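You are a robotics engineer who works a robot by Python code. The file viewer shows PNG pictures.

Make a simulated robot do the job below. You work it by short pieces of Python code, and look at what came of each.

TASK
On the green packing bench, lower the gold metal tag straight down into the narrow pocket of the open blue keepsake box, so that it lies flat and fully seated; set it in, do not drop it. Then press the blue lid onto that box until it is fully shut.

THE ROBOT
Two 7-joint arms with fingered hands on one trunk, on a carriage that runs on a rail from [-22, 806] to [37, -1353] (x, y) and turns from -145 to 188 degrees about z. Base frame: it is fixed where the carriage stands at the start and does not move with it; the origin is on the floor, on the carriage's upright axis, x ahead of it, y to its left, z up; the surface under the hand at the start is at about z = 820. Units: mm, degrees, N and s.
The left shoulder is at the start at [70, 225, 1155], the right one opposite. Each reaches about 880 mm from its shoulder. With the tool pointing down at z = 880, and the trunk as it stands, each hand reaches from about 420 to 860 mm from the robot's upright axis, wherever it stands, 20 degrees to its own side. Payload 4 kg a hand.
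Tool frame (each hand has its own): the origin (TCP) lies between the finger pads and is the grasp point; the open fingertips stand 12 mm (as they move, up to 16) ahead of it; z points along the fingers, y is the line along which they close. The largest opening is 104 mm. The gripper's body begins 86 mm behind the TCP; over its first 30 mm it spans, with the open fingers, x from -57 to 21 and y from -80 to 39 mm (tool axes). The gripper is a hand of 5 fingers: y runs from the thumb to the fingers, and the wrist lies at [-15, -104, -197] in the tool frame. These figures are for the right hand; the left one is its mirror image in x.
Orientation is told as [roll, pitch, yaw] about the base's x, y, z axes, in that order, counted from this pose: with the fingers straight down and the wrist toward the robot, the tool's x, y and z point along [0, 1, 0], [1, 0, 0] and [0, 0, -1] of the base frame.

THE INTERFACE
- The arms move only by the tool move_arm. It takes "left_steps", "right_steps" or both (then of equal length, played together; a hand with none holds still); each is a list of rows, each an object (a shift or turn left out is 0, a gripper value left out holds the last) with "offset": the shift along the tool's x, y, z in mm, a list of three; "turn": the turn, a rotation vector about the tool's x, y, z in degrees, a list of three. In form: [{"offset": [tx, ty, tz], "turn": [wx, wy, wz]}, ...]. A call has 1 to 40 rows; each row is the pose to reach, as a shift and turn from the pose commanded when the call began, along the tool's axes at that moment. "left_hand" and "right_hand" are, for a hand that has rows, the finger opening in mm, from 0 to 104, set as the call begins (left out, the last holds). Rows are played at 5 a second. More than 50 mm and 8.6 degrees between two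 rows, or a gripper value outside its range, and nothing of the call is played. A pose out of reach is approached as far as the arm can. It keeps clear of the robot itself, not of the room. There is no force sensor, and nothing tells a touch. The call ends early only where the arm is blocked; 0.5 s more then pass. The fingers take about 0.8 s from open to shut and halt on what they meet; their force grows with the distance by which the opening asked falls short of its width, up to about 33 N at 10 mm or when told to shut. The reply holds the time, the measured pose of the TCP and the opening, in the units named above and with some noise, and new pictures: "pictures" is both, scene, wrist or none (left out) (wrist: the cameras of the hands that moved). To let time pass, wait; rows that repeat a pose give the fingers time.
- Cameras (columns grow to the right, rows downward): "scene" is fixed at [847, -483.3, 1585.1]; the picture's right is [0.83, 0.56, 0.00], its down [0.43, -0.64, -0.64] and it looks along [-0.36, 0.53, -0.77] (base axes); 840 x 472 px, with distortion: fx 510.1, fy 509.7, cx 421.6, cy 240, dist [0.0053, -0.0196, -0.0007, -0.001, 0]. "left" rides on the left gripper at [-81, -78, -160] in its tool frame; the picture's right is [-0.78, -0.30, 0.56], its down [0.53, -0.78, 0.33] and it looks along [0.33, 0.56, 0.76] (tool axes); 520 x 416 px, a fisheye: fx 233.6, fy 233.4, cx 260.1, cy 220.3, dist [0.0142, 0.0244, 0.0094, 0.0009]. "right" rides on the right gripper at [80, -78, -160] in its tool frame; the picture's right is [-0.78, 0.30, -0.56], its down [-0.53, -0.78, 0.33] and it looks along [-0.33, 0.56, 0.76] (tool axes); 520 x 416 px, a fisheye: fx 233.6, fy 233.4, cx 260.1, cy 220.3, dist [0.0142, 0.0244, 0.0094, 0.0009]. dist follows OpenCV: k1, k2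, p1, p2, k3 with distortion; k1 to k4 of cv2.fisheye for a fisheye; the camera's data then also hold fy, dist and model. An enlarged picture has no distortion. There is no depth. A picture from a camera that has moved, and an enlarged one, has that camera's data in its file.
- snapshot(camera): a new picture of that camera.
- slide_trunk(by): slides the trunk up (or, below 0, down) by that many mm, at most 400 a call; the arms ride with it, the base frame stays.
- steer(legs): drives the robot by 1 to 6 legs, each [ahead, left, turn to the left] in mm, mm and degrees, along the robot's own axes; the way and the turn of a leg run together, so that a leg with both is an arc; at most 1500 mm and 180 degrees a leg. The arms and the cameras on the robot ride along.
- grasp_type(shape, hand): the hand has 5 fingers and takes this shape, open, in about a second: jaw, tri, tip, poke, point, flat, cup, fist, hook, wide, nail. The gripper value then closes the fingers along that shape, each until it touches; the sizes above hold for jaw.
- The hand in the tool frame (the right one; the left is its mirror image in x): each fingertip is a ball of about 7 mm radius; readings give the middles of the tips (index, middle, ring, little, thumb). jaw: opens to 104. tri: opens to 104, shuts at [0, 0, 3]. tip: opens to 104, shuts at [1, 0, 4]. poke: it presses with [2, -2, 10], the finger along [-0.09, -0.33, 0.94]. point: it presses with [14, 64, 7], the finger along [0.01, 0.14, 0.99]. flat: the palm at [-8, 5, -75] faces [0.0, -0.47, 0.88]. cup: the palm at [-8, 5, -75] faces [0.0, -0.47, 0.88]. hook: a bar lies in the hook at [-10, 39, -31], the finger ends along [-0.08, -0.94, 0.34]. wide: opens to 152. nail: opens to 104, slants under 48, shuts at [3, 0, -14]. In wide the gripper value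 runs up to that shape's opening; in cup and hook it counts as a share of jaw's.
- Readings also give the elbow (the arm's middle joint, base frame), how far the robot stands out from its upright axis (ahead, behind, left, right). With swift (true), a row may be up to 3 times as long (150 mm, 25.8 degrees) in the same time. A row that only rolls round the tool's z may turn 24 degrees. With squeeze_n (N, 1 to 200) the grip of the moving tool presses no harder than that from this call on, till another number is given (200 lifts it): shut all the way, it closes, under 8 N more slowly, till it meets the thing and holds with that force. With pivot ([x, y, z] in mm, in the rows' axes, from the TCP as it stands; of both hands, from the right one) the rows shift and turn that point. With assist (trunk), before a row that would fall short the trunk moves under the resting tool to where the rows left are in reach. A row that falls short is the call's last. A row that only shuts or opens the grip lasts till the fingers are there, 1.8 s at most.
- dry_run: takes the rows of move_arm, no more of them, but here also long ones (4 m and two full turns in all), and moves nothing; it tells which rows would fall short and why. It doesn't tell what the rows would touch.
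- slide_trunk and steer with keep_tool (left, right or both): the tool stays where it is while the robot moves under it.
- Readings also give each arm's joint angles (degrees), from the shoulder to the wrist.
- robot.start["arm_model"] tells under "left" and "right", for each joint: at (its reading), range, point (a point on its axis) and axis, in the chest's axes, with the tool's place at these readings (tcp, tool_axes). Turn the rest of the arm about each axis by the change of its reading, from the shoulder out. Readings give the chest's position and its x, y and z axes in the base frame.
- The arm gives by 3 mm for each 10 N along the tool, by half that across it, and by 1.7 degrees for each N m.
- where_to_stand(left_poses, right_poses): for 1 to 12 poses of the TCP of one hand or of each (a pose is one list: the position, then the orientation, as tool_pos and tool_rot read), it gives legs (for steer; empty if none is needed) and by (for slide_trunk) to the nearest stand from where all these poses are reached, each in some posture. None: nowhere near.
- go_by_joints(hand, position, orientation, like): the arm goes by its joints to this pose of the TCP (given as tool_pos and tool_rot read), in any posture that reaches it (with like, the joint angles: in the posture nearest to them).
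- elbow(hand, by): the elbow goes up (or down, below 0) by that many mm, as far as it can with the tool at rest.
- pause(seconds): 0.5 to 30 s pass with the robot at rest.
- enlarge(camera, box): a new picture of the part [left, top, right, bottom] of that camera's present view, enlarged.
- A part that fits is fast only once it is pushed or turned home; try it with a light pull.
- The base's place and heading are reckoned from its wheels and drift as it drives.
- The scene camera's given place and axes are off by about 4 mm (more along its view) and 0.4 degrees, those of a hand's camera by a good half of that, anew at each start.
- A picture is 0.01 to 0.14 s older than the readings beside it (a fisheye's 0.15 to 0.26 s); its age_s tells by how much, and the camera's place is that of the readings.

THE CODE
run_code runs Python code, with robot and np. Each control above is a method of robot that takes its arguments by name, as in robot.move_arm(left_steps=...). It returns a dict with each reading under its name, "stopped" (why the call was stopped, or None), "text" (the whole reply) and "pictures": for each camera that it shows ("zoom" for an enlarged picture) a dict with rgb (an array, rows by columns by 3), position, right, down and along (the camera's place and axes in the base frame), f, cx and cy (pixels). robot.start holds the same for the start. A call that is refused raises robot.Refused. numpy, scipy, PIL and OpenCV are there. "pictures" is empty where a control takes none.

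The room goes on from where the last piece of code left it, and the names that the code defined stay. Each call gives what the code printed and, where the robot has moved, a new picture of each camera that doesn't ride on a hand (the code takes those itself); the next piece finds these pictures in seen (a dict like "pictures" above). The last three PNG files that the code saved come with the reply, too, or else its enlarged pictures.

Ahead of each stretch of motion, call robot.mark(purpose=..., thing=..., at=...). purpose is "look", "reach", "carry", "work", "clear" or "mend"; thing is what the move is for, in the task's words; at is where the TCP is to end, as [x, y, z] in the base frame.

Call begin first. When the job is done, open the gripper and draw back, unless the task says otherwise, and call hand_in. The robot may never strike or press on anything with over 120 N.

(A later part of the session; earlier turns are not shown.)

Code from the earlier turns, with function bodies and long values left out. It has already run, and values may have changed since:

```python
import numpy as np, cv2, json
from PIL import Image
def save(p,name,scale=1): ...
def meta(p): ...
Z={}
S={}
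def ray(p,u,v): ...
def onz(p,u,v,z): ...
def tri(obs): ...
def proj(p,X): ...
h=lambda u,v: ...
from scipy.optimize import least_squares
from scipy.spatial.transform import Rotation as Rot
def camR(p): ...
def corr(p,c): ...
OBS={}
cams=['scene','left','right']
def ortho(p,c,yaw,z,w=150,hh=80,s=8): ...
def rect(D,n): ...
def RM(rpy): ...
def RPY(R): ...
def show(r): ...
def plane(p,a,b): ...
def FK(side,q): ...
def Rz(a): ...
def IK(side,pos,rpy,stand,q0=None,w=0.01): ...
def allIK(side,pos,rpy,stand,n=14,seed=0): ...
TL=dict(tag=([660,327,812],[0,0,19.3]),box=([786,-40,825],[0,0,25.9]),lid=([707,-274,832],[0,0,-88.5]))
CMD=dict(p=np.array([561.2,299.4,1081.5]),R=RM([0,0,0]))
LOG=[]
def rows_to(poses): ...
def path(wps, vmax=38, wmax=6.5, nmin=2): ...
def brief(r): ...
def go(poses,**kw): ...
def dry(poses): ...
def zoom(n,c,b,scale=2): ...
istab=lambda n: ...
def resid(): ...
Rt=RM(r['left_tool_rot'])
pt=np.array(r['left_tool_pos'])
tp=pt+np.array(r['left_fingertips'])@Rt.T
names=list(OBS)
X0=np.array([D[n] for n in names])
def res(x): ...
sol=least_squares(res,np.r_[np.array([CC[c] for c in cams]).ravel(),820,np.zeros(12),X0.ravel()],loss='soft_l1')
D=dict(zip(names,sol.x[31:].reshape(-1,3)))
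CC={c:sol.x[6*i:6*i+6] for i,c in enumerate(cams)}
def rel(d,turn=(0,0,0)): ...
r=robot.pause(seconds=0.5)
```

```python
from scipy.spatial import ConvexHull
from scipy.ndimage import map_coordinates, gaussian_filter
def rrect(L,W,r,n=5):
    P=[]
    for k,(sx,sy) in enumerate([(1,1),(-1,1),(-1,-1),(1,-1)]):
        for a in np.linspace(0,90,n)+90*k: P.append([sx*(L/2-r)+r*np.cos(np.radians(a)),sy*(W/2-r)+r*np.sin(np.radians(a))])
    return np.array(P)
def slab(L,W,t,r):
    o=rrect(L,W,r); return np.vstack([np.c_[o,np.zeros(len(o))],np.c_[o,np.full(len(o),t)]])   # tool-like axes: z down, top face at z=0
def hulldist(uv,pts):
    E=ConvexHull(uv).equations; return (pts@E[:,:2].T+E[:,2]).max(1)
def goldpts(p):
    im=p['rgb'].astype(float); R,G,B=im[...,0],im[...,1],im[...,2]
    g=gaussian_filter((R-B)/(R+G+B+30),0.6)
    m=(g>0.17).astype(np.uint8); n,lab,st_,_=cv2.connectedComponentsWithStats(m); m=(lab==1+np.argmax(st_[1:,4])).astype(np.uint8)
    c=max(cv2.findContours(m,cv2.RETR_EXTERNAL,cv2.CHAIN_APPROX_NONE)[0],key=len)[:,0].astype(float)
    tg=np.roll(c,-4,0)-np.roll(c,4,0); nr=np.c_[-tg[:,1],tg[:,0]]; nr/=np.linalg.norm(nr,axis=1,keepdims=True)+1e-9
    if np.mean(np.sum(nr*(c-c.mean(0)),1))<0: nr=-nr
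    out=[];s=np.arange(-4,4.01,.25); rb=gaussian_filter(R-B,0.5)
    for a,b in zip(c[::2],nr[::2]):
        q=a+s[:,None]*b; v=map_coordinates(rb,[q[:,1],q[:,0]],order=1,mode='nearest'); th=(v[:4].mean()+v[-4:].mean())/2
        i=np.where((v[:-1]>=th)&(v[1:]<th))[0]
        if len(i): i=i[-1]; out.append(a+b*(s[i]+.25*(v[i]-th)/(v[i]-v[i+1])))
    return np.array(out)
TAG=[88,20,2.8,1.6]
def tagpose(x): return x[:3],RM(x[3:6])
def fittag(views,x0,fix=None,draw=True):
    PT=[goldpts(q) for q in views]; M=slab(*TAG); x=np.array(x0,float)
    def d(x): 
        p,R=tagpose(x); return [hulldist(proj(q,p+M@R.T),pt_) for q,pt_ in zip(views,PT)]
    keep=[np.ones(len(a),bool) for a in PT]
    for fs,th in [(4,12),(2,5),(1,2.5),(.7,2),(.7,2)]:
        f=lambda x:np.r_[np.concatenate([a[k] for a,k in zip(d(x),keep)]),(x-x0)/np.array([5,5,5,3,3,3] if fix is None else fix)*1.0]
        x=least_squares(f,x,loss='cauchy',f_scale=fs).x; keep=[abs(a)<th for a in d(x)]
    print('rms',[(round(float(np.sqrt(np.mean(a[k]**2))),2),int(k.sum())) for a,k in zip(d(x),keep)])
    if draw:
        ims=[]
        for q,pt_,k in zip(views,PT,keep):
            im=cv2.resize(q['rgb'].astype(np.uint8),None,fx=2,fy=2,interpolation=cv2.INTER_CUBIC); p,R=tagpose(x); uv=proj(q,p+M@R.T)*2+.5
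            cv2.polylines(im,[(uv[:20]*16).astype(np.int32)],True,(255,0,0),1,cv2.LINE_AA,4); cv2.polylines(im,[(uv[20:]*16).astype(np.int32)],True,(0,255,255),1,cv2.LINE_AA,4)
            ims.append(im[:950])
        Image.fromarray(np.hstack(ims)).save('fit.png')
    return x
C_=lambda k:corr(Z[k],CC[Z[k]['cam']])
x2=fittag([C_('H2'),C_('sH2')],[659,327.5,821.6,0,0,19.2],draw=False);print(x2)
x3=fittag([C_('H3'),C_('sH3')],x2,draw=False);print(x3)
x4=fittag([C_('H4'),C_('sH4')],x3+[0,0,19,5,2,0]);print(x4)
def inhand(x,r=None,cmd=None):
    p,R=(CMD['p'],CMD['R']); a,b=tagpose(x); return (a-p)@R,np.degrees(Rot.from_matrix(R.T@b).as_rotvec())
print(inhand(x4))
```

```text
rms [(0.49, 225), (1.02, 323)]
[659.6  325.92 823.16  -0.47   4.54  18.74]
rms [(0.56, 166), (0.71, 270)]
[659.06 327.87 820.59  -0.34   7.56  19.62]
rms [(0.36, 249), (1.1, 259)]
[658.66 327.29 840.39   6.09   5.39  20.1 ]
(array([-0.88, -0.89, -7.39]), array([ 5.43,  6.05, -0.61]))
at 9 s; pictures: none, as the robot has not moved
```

View /workdir/runs/start0/fit.png

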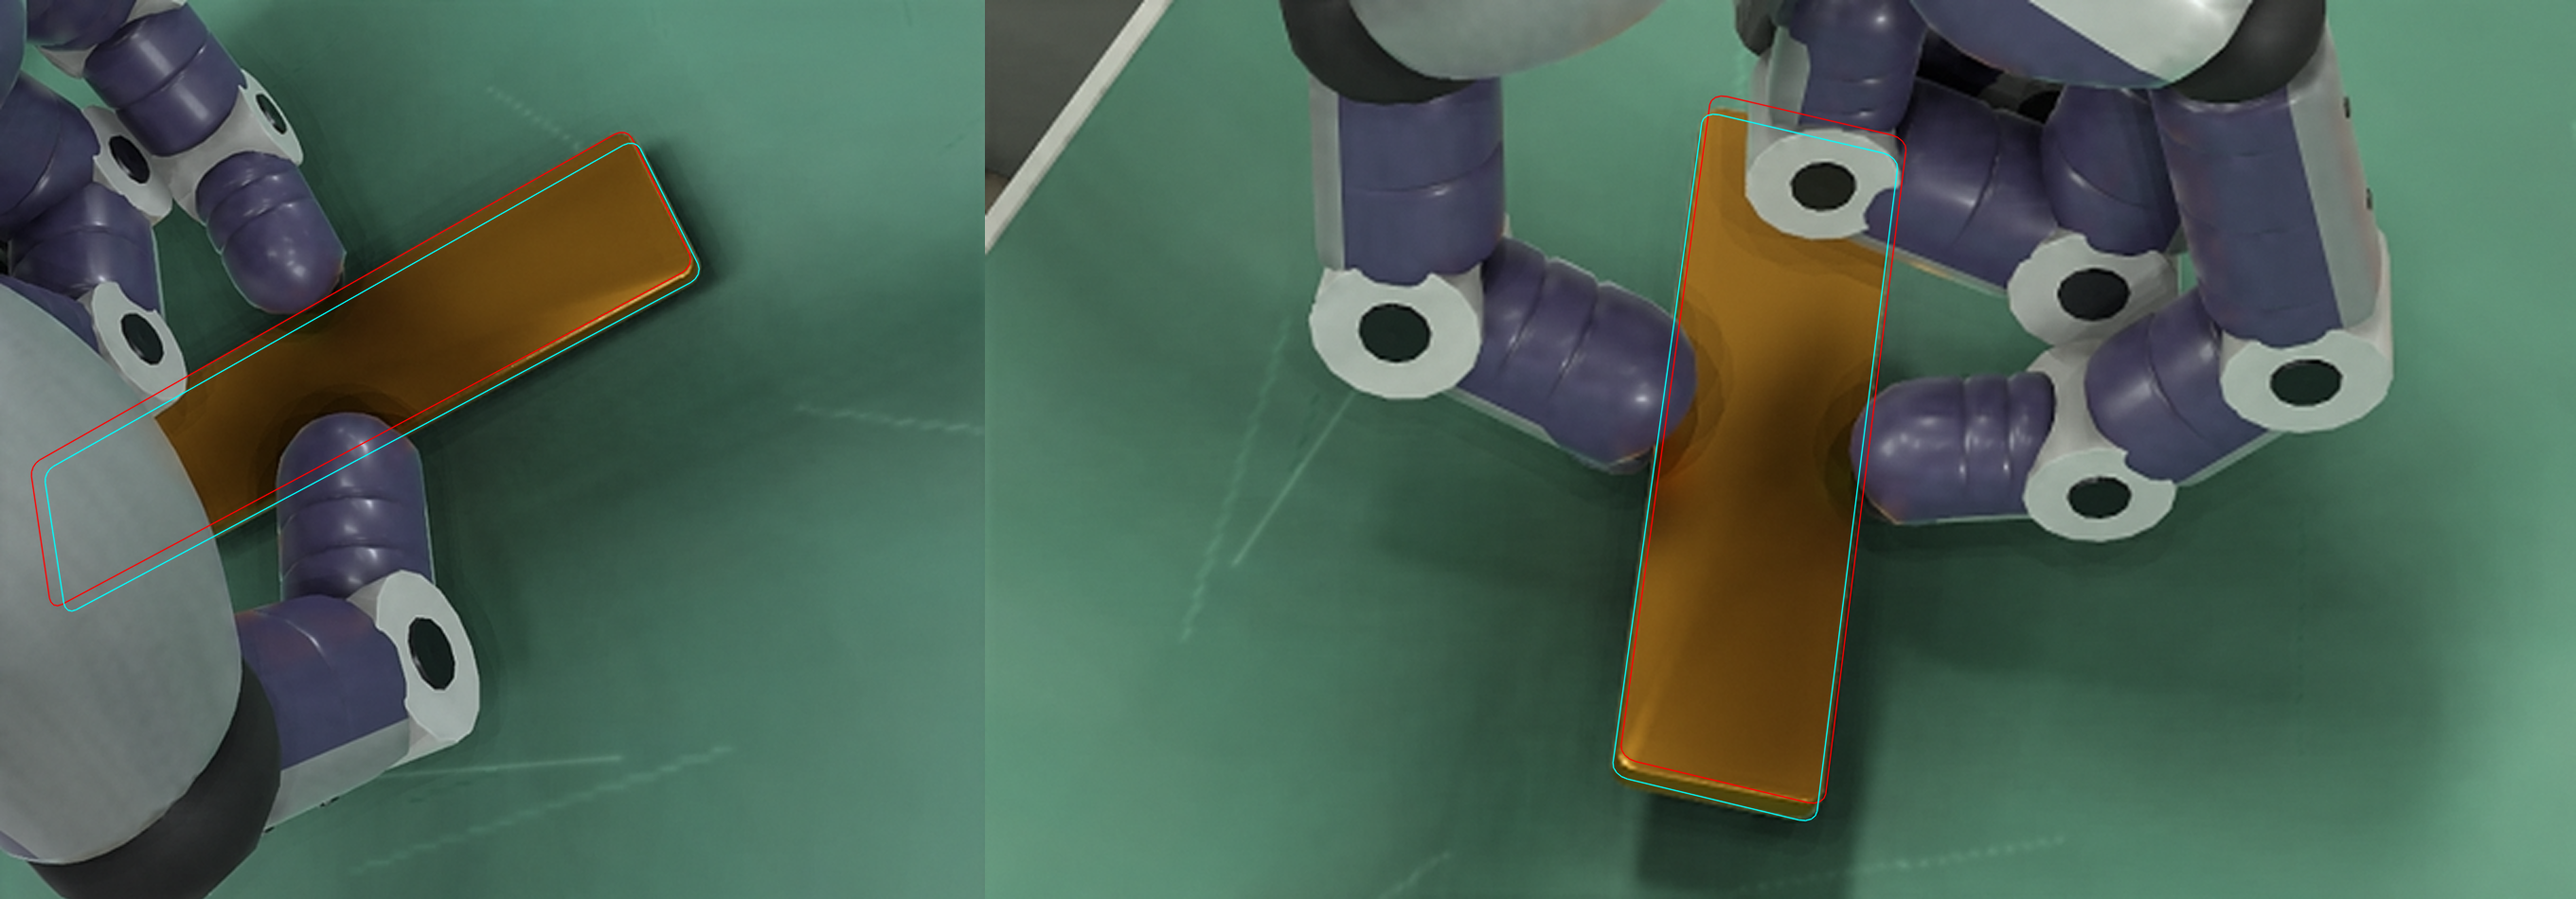

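```python
r=robot.pause(seconds=1.5);brief(r);LOG.append(r)
p=zoom('H5','left',[215,205,345,335]); p=zoom('sH5','scene',[530,167,590,209])
def nearend(k):
    P=goldpts(Z[k]); d=np.array([.87,-.49]); s=P@d; t=P@np.array([.49,.87]); 
    e=P[s>s.max()-6]; u=P[(s>s.max()-90)&(s<s.max()-15)]; tt=u@np.array([.49,.87])
    return e.mean(0).round(2), tt[tt<tt.mean()].mean().round(2), tt[tt>tt.mean()].mean().round(2)
for k in ['H3','H4','H5']: print(k,nearend(k))
```

```text
t 10.4 stopped None pos [659.9, 328.7, 832.0] rot [0.1, -0.1, 19.4] w 13.2 cmd [659.21 328.41 833.  ] [ 0.   0.  19.2]
 tips [[-2.5, 14.4, -13.0], [9.1, -2.3, -57.2], [24.8, -5.5, -64.7], [36.8, -6.5, -69.8], [-2.0, -16.6, -14.3]] 
 q [41.9, 38.4, -35.0, 86.8, 26.0, -77.3, 44.2] elbow [264.8, 428.1, 961.1] chest [1.2, 0.3, 1155.7]
H3 (array([341.4 ,  97.22]), np.float64(210.82), np.float64(299.07))
H4 (array([349.74, 103.99]), np.float64(220.01), np.float64(306.81))
H5 (array([349.76, 104.01]), np.float64(220.14), np.float64(306.97))
at 10 s; pictures: scene, H5.png, sH5.png
```

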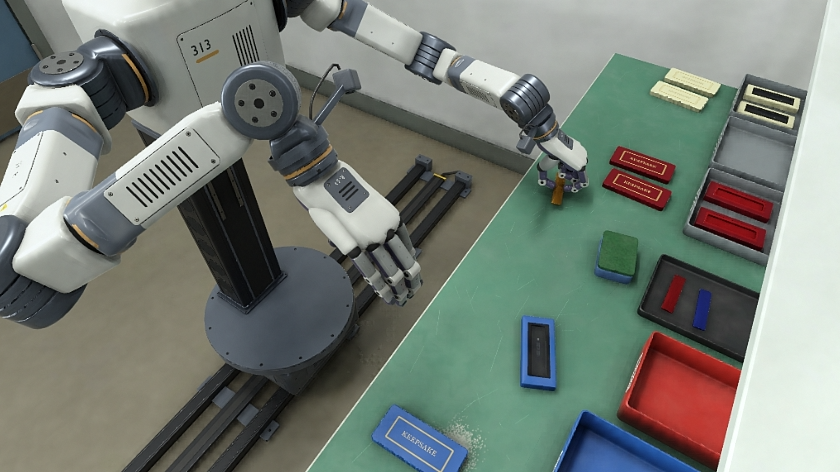

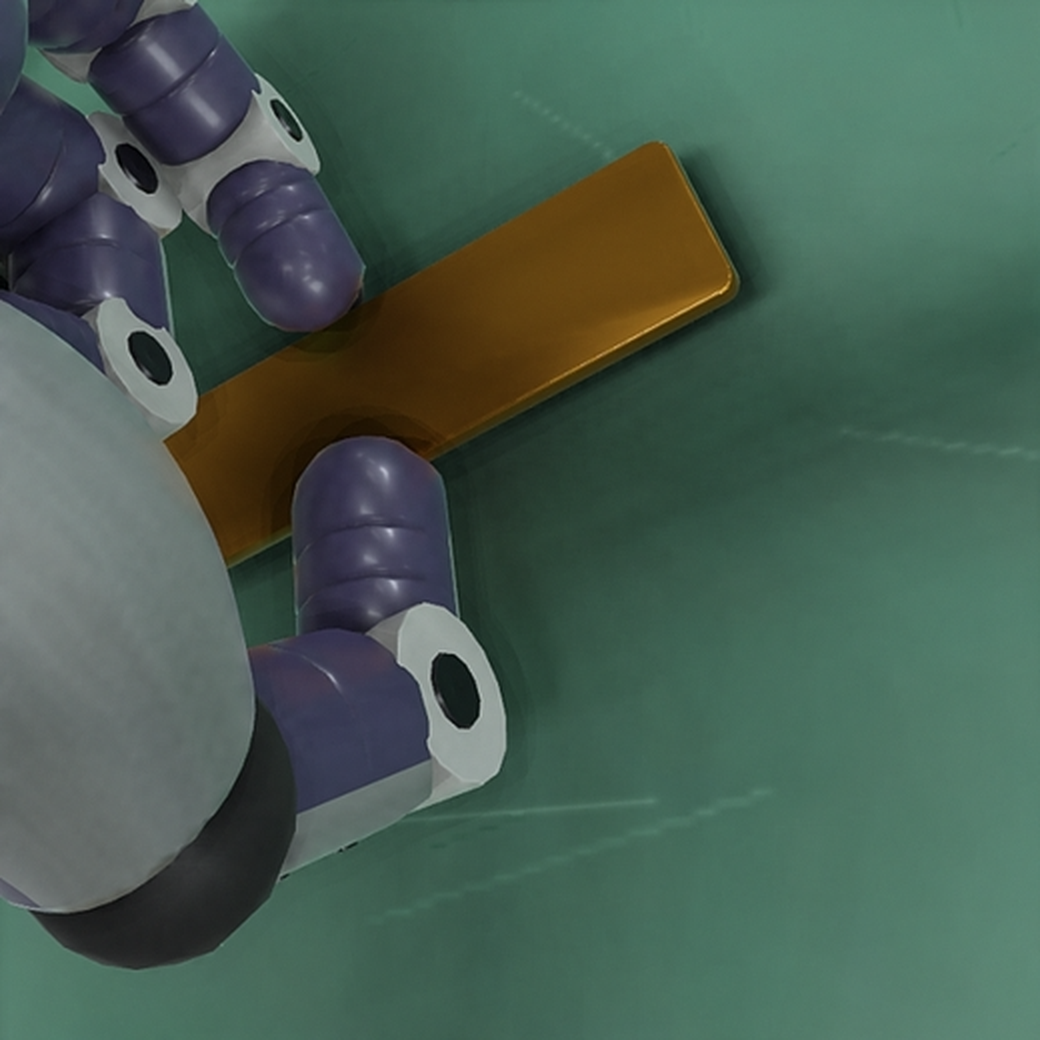

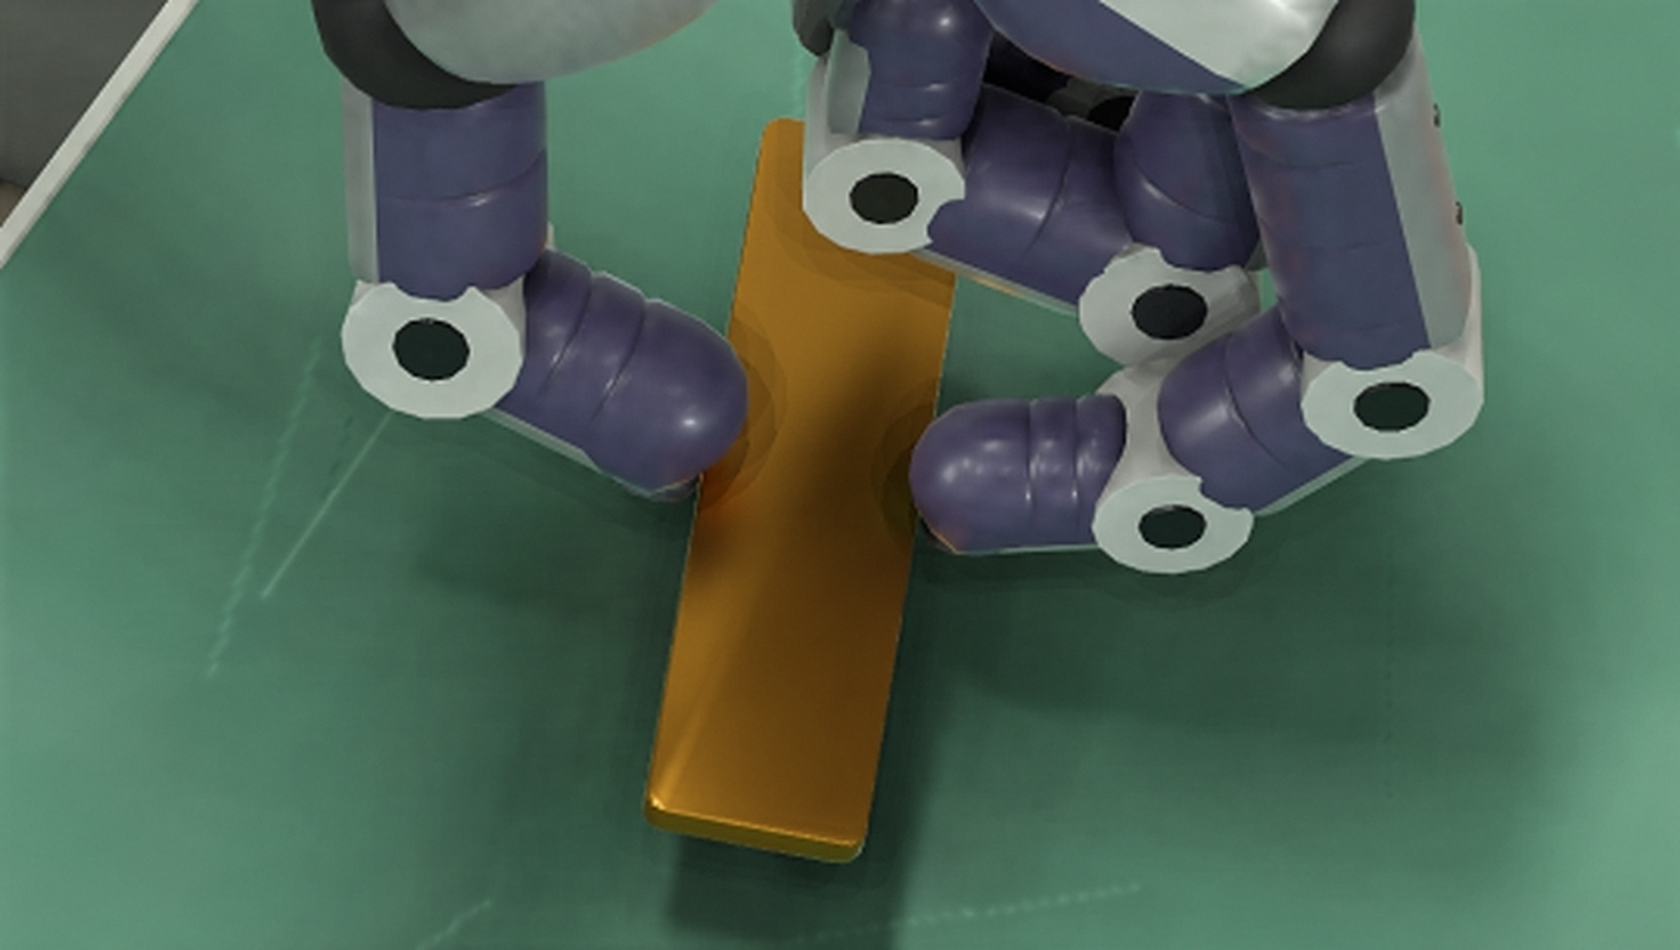

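```python
r=robot.pause(seconds=1.0);brief(r);LOG.append(r)
p=zoom('H6','left',[215,205,345,335]); p=zoom('sH6','scene',[530,167,590,209])
for k in ['H5','H6']: print(k,nearend(k),Z[k]['age_s'])
```

```text
t 11.4 stopped None pos [659.9, 328.7, 832.0] rot [0.1, -0.1, 19.4] w 13.2 cmd [659.21 328.41 833.  ] [ 0.   0.  19.2]
 tips [[-3.7, 12.7, -12.8], [9.1, -2.3, -57.2], [24.8, -5.5, -64.7], [36.8, -6.5, -69.8], [-2.0, -16.6, -14.3]] 
 q [41.9, 38.4, -35.0, 86.8, 26.0, -77.3, 44.2] elbow [264.8, 428.1, 961.1] chest [1.2, 0.3, 1155.7]
H5 (array([349.76, 104.01]), np.float64(220.14), np.float64(306.97)) 0.23
H6 (array([351.78, 112.1 ]), np.float64(229.41), np.float64(318.23)) 0.226
at 11 s; pictures: scene, H6.png, sH6.png
```

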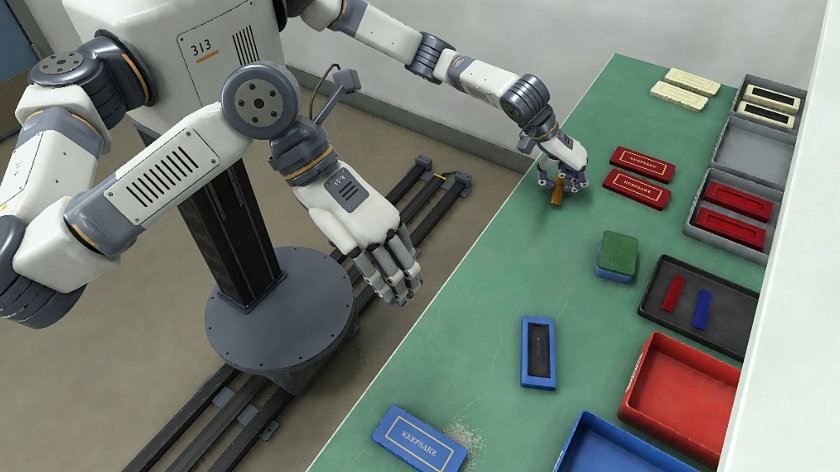

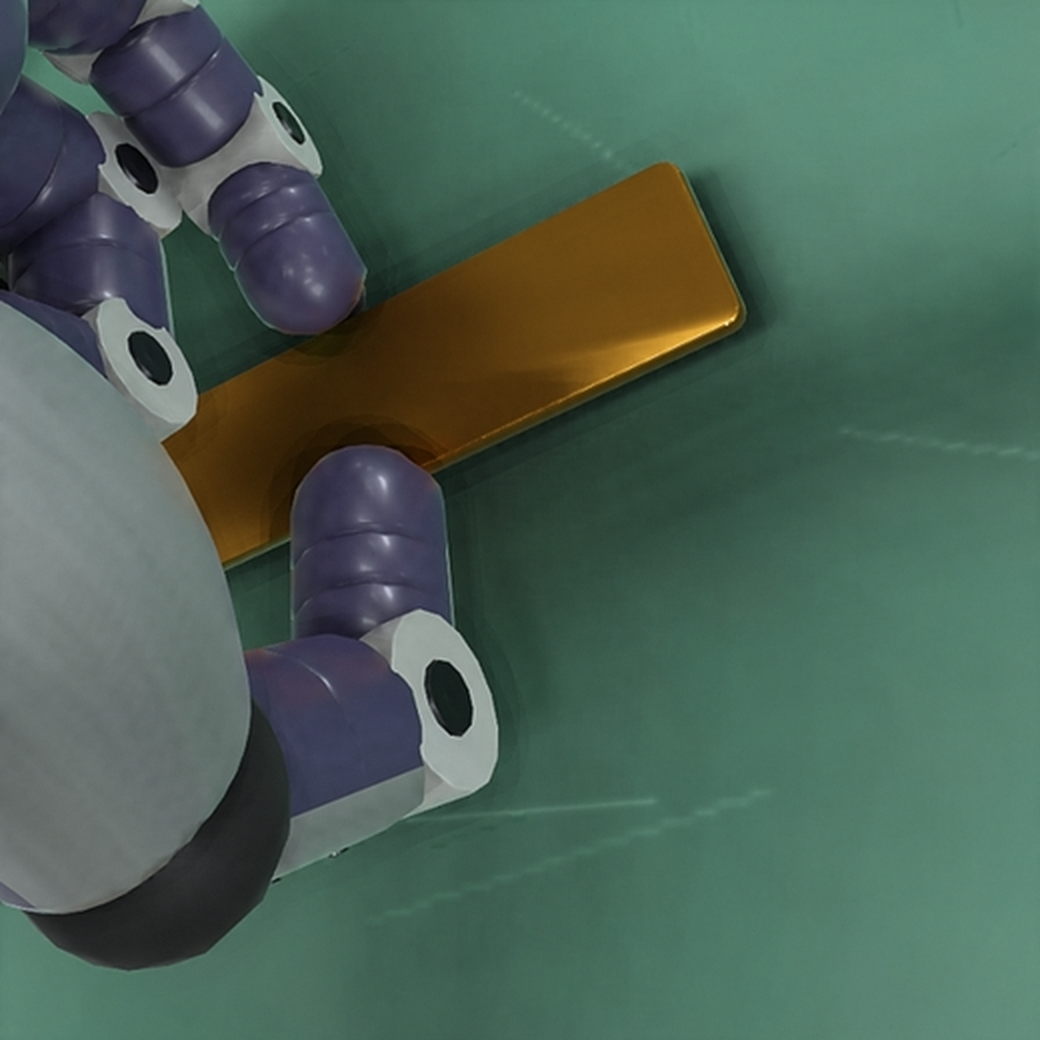

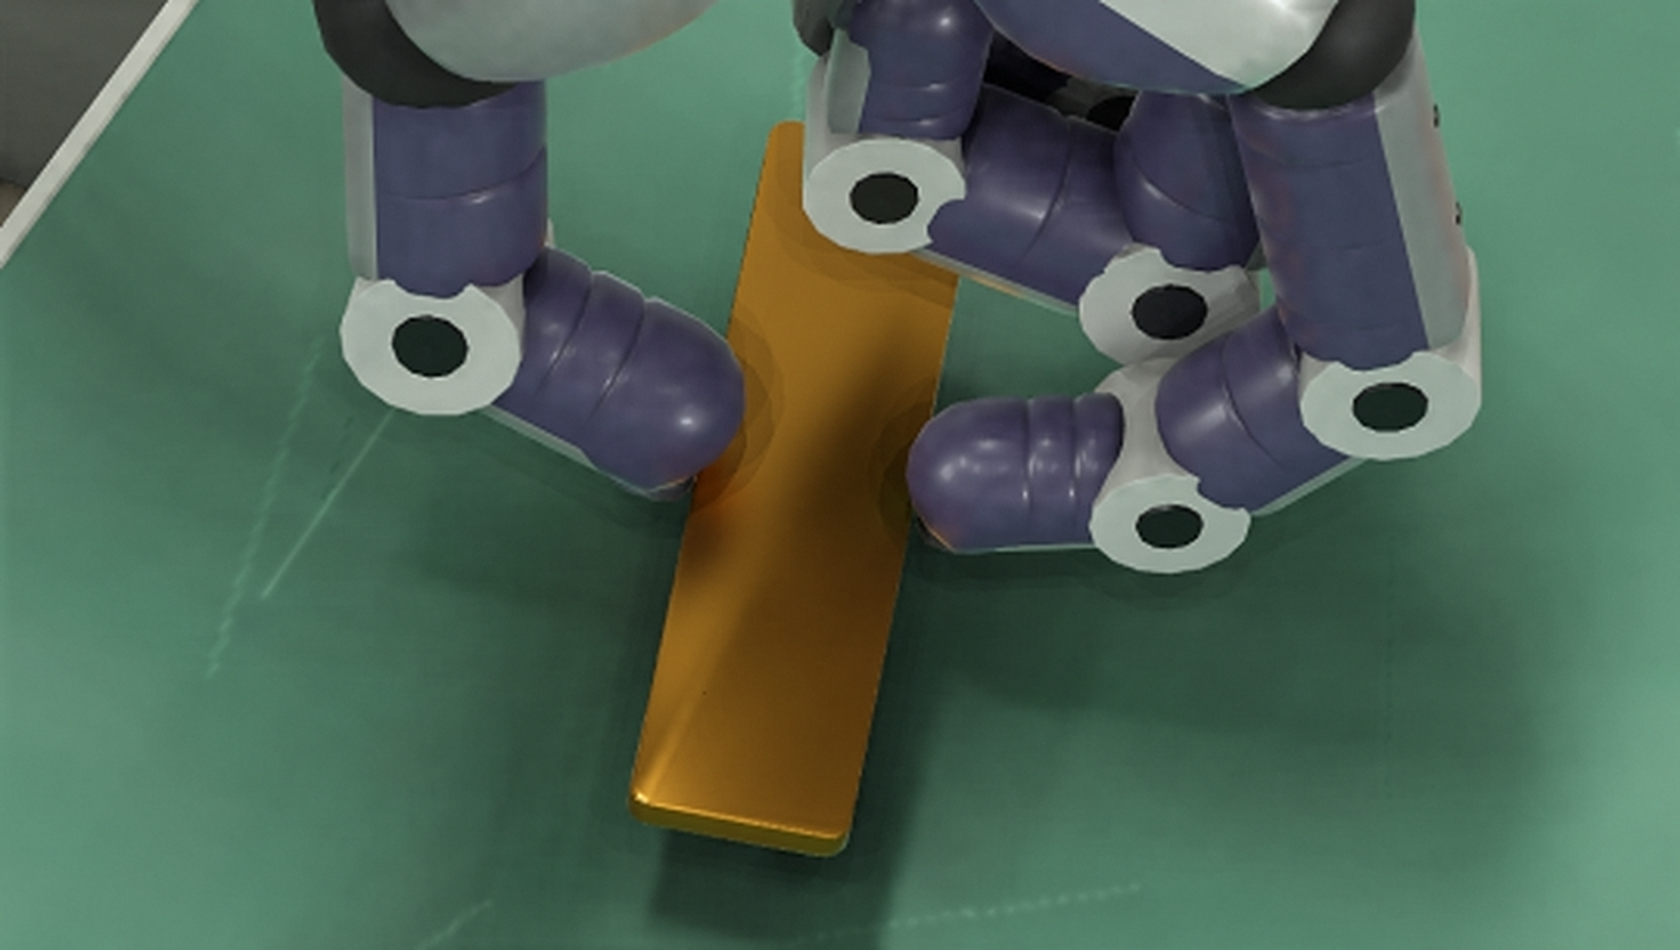

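```python
r=robot.pause(seconds=0.5);brief(r);LOG.append(r)
p=zoom('H7','left',[215,205,345,335]); p=zoom('sH7','scene',[530,167,590,209])
for k in ['H5','H6','H7']: print(k,nearend(k),Z[k]['age_s'])
for k in ['sH4','sH5','sH6','sH7']:
    P=goldpts(Z[k]); print(k,P[P[:,1]>385].mean(0),P[P[:,1]>385].min(0),P[:,1].max())
```

```text
t 11.9 stopped None pos [659.9, 328.7, 832.0] rot [0.1, -0.1, 19.4] w 13.2 cmd [659.21 328.41 833.  ] [ 0.   0.  19.2]
 tips [[-3.7, 12.7, -12.8], [9.1, -2.3, -57.2], [24.8, -5.5, -64.7], [36.8, -6.5, -69.8], [-2.0, -16.6, -14.3]] 
 q [41.9, 38.4, -35.0, 86.8, 26.0, -77.3, 44.2] elbow [264.8, 428.1, 961.1] chest [1.2, 0.3, 1155.7]
H5 (array([349.76, 104.01]), np.float64(220.14), np.float64(306.97)) 0.23
H6 (array([351.78, 112.1 ]), np.float64(229.41), np.float64(318.23)) 0.226
H7 (array([351.78, 112.1 ]), np.float64(229.42), np.float64(318.23)) 0.233
sH4 [391.21 415.44] [331.27 385.98] 431.8664939771053
sH5 [382.18 414.68] [321.67 385.95] 430.3714855593078
sH6 [374.37 412.62] [314.36 385.91] 427.31494084446075
sH7 [375.07 412.62] [314.37 385.09] 427.2492920798059
at 12 s; pictures: scene, H7.png, sH7.png
```

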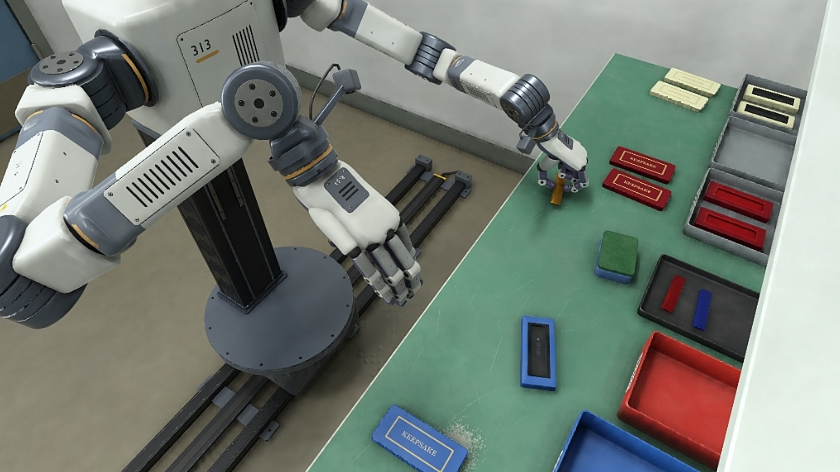

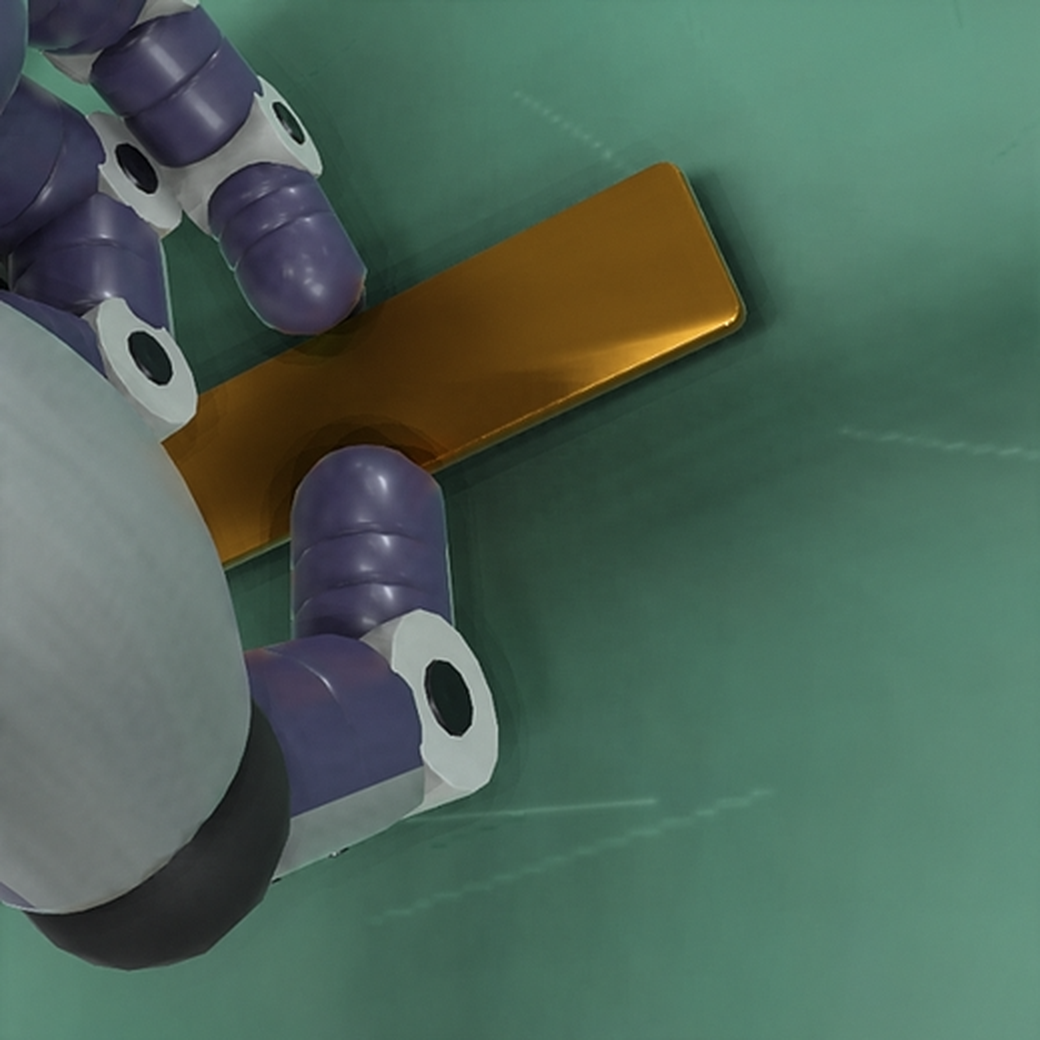

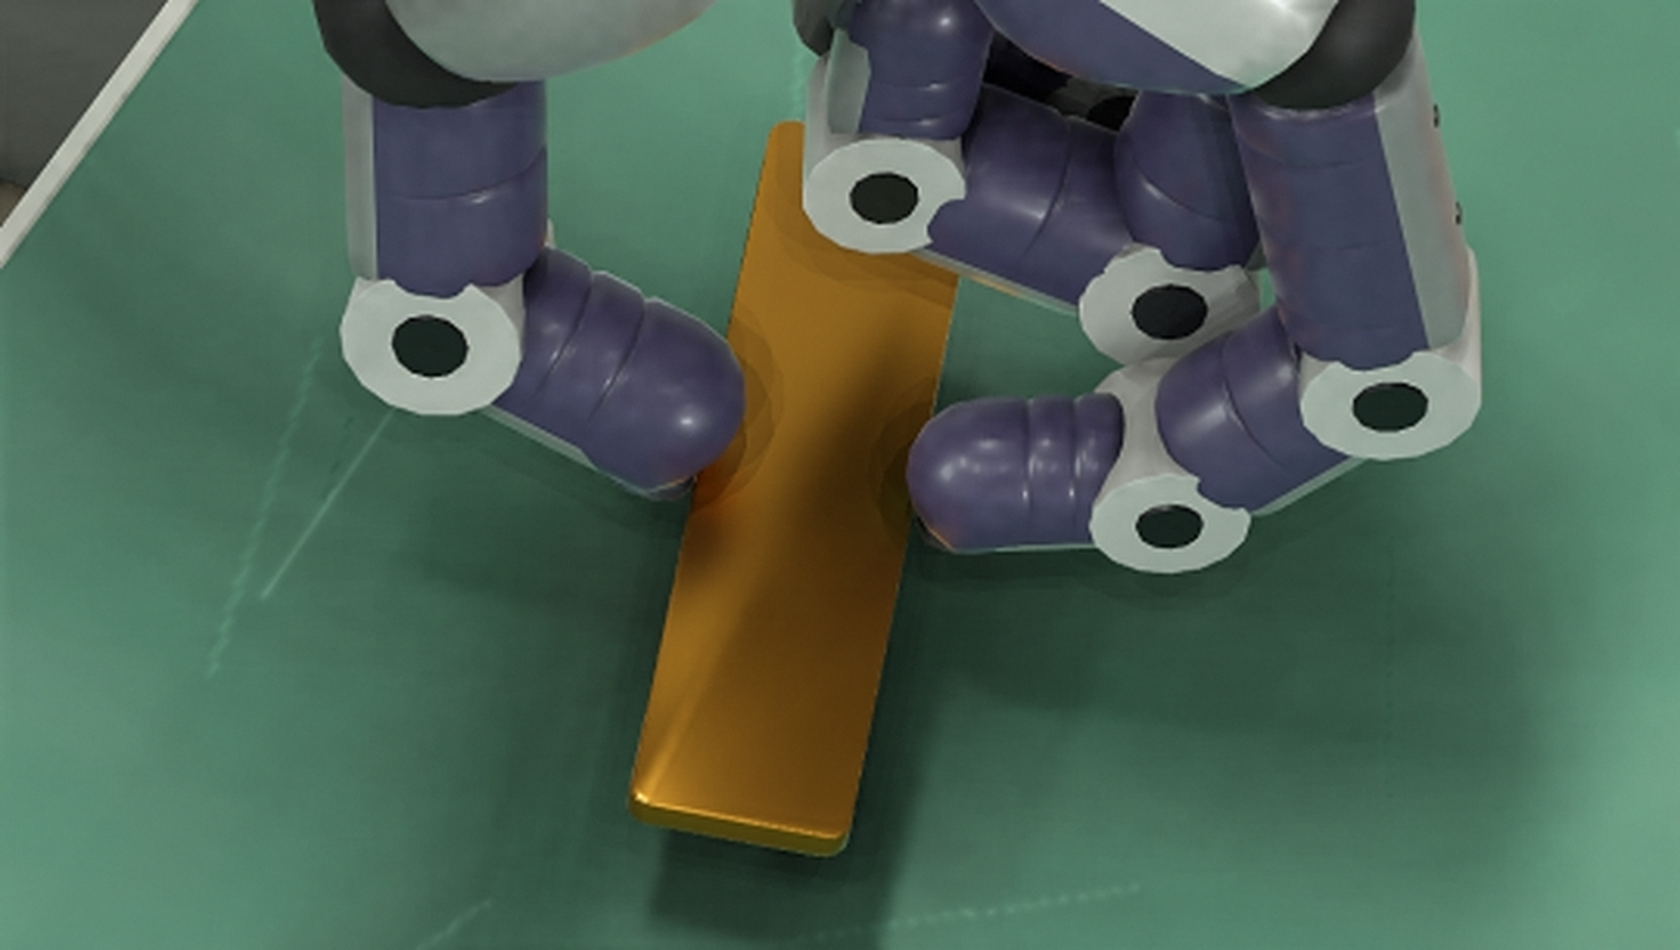

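```python
for uv in [(556,680),(740,727),(632,690),(470,637),(584,500),(620,325),(600,305),(850,470),(760,350),(800,215),(955,88),(345,625)]:
    o,d=ray(S['right'],*h(*uv)); print(uv,d,[ (o+d*(z-o[2])/d[2]).round(0).tolist() for z in (820,0)] if d[2]<-.02 else None)
p=zoom('Rside','right',[230,250,420,400])
for stand in [(-90,-30,1155),(-60,-33,1155),(-130,-30,1155)]:
    for n in ['box','lid']:
        for q,m,el in allIK('left',*TL[n],stand,n=4)[:1]: print(stand,n,q.round(0),'margin',round(m),'elbow',el.round(0))
```

```text
(556, 680) [ 0.13 -0.61 -0.78] [[585.0, -463.0, 820.0], [718.0, -1097.0, 0.0]]
(740, 727) [ 0.1  -0.86 -0.5 ] [[605.0, -878.0, 820.0], [774.0, -2282.0, 0.0]]
(632, 690) [ 0.14 -0.72 -0.68] [[606.0, -590.0, 820.0], [779.0, -1459.0, 0.0]]
(470, 637) [ 0.16 -0.44 -0.88] [[593.0, -340.0, 820.0], [740.0, -747.0, 0.0]]
(584, 500) [ 0.49 -0.5  -0.72] [[816.0, -430.0, 820.0], [1376.0, -1003.0, 0.0]]
(620, 325) [ 0.78 -0.35 -0.52] [[1170.0, -414.0, 820.0], [2387.0, -958.0, 0.0]]
(600, 305) [ 0.8  -0.29 -0.53] [[1176.0, -364.0, 820.0], [2404.0, -814.0, 0.0]]
(850, 470) [ 0.57 -0.78 -0.25] [[1542.0, -1529.0, 820.0], [3448.0, -4140.0, 0.0]]
(760, 350) [ 0.76 -0.56 -0.32] [[1565.0, -898.0, 820.0], [3514.0, -2337.0, 0.0]]
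(800, 215) [ 0.9  -0.43 -0.11] [[4001.0, -1775.0, 820.0], [10463.0, -4839.0, 0.0]]
(955, 88) [ 0.89 -0.38  0.24] None
(345, 625) [ 0.08 -0.21 -0.97] [[550.0, -216.0, 820.0], [619.0, -392.0, 0.0]]
(-90, -30, 1155) box [ 64.  49. -71.  76.  37. -80.  86.] margin 35 elbow [ 485.  175. 1058.]
(-90, -30, 1155) lid [ 62.  27. -51.  54.  81. -67. -46.] margin 48 elbow [ 488.   52. 1020.]
(-60, -33, 1155) box [ 65.  50. -73.  76.  38. -81.  88.] margin 34 elbow [ 497.  184. 1062.]
(-60, -33, 1155) lid [ 62.  27. -50.  53.  80. -66. -45.] margin 49 elbow [ 494.   59. 1021.]
(-130, -30, 1155) box [ 60.  54. -67.  79.  37. -78.  83.] margin 37 elbow [ 473.  166. 1056.]
(-130, -30, 1155) lid [ 59.  33. -49.  60.  82. -68. -46.] margin 47 elbow [ 486.   50. 1013.]
at 12 s; pictures: Rside.png
```

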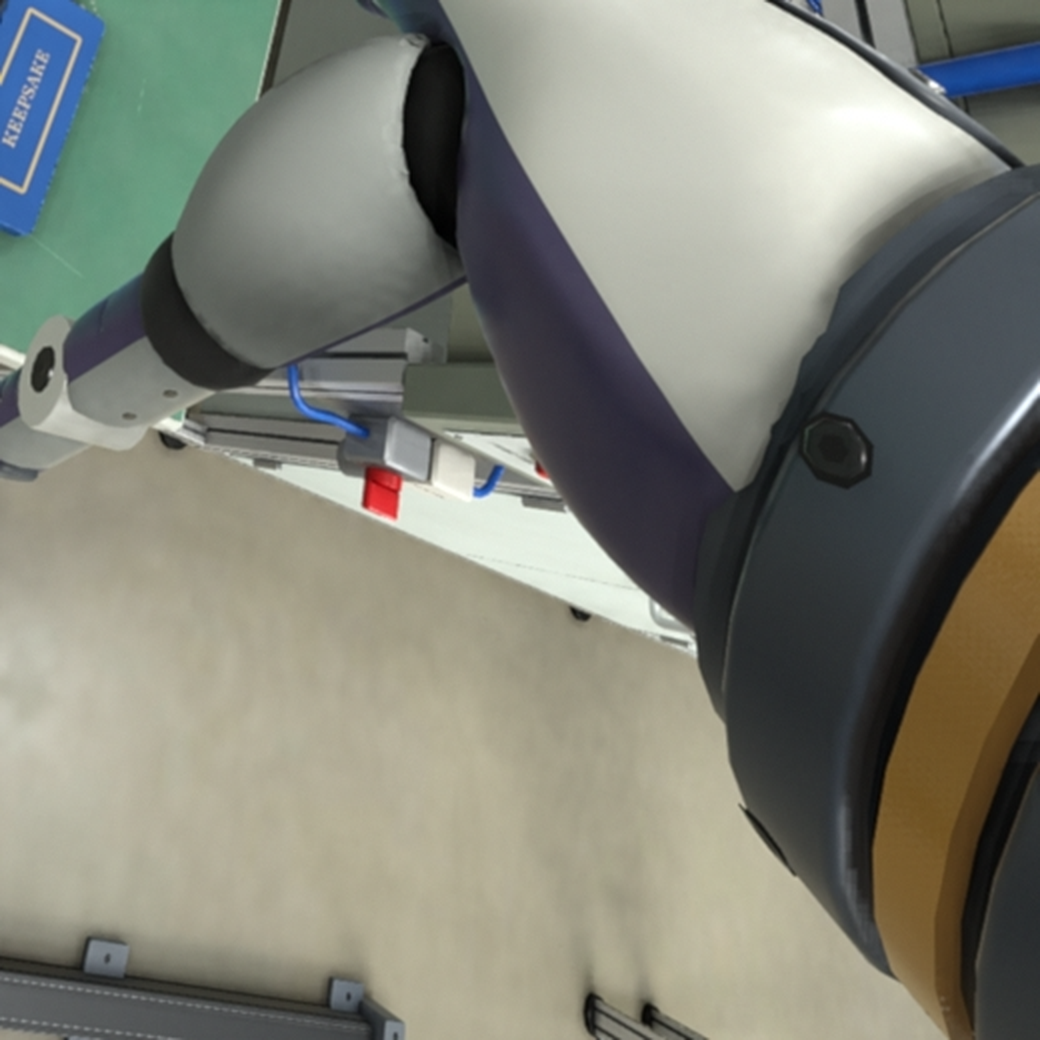

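```python
robot.mark(purpose='carry',thing='gold metal tag',at=[786,-40,850])
r=go([rel([0,0,-d]) for d in (4,12,20,28,34,37)])
r=robot.steer(legs=[[0,0,-30]]); LOG.append(r); print(r['text'])
```

```text
t 13.4 stopped None pos [659.7, 328.3, 869.4] rot [0.1, -0.1, 19.4] w 13.3 cmd [659.21 328.41 870.  ] [ 0.   0.  19.2]
 tips [[-3.0, 14.3, -12.7], [9.1, -2.3, -57.2], [24.8, -5.5, -64.7], [36.8, -6.5, -69.8], [-2.0, -16.6, -14.3]] 
 q [44.7, 38.9, -33.9, 88.8, 27.8, -81.8, 43.1] elbow [271.6, 431.1, 975.3] chest [1.2, 0.3, 1155.7]
time_s: 15.4
left_tool_pos: [737.2, -41.4, 868.5]
left_tool_rot: [0.0, -0.2, -10.5]
left_width: 13.3
left_shape: nail
left_fingertips: [[-3.0, 14.3, -12.7], [9.1, -2.3, -57.2], [24.8, -5.5, -64.7], [36.8, -6.5, -69.8], [-2.0, -16.6, -14.3]]
left_joint angles: [44.8, 38.9, -33.9, 88.8, 27.8, -81.8, 43.1]
left_elbow: [447.2, 235.8, 973.7]
right_tool_pos: [414.7, -467.1, 1102.1]
right_tool_rot: [0.1, 0.1, -29.8]
right_width: 103.5
right_shape: jaw
right_fingertips: [[6.4, 58.7, 4.2], [-10.3, 59.2, 3.7], [-27.7, 59.1, 0.1], [-43.2, 57.4, -18.2], [-0.2, -58.7, 2.0]]
right_joint angles: [88.4, 44.9, -62.3, 103.2, -115.9, 94.3, -129.3]
right_elbow: [54.7, -553.7, 1157.2]
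trunk travel left (down, up): [-649.0, 291.0]
robot x, y, heading: [3.0, -2.4, -29.7]
stands out: [926.0, 641.0, 942.0, 1410.0]
chest position: [0.7, 1.1, 1154.5]
chest axes: [[0.8682, -0.4961, 0.0], [0.4961, 0.8682, -0.0006], [0.0003, 0.0005, 1.0]]
at 15 s; pictures: scene
```

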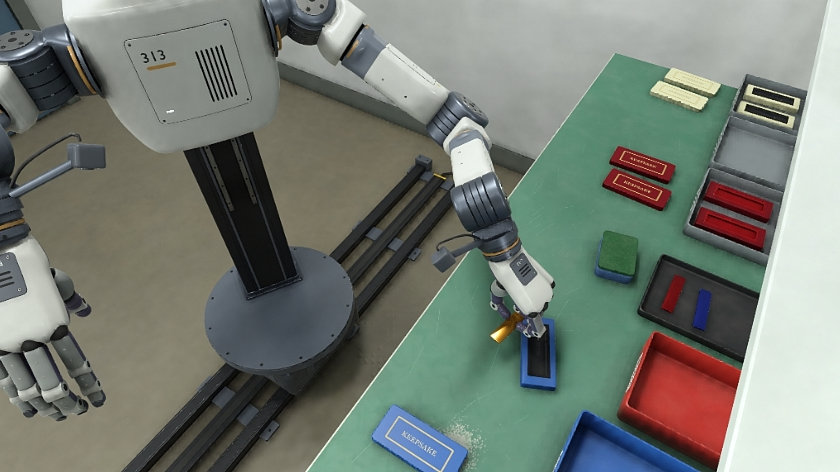

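```python
CMD['p']=Rz(-29.74)@CMD['p']+[0.7,0.2,-0.5]; CMD['R']=Rz(-29.74)@CMD['R']
r=robot.pause(seconds=0.5);brief(r);LOG.append(r)
p=zoom('H8','left',[215,205,345,335]); p=zoom('H8b','left',[225,105,385,265]); p=zoom('sH8','scene',[470,300,590,395])
print(nearend('H7'),nearend('H8'))
```

```text
t 15.9 stopped None pos [736.0, -42.0, 868.8] rot [0.0, -0.2, -10.5] w 12.5 cmd [736.   -41.66 869.5 ] [  0.     0.   -10.54]
 tips [[-3.0, 14.3, -12.7], [9.1, -2.3, -57.2], [24.8, -5.5, -64.7], [36.8, -6.5, -69.8], [-2.1, -15.4, -14.0]] 
 q [44.7, 38.9, -33.9, 88.8, 27.8, -81.8, 43.1] elbow [449.6, 236.7, 974.1] chest [0.5, 0.6, 1154.5]
(array([351.78, 112.1 ]), np.float64(229.42), np.float64(318.23)) (array([352.11, 112.03]), np.float64(228.76), np.float64(317.81))
at 16 s; pictures: scene, H8.png, H8b.png, sH8.png
```

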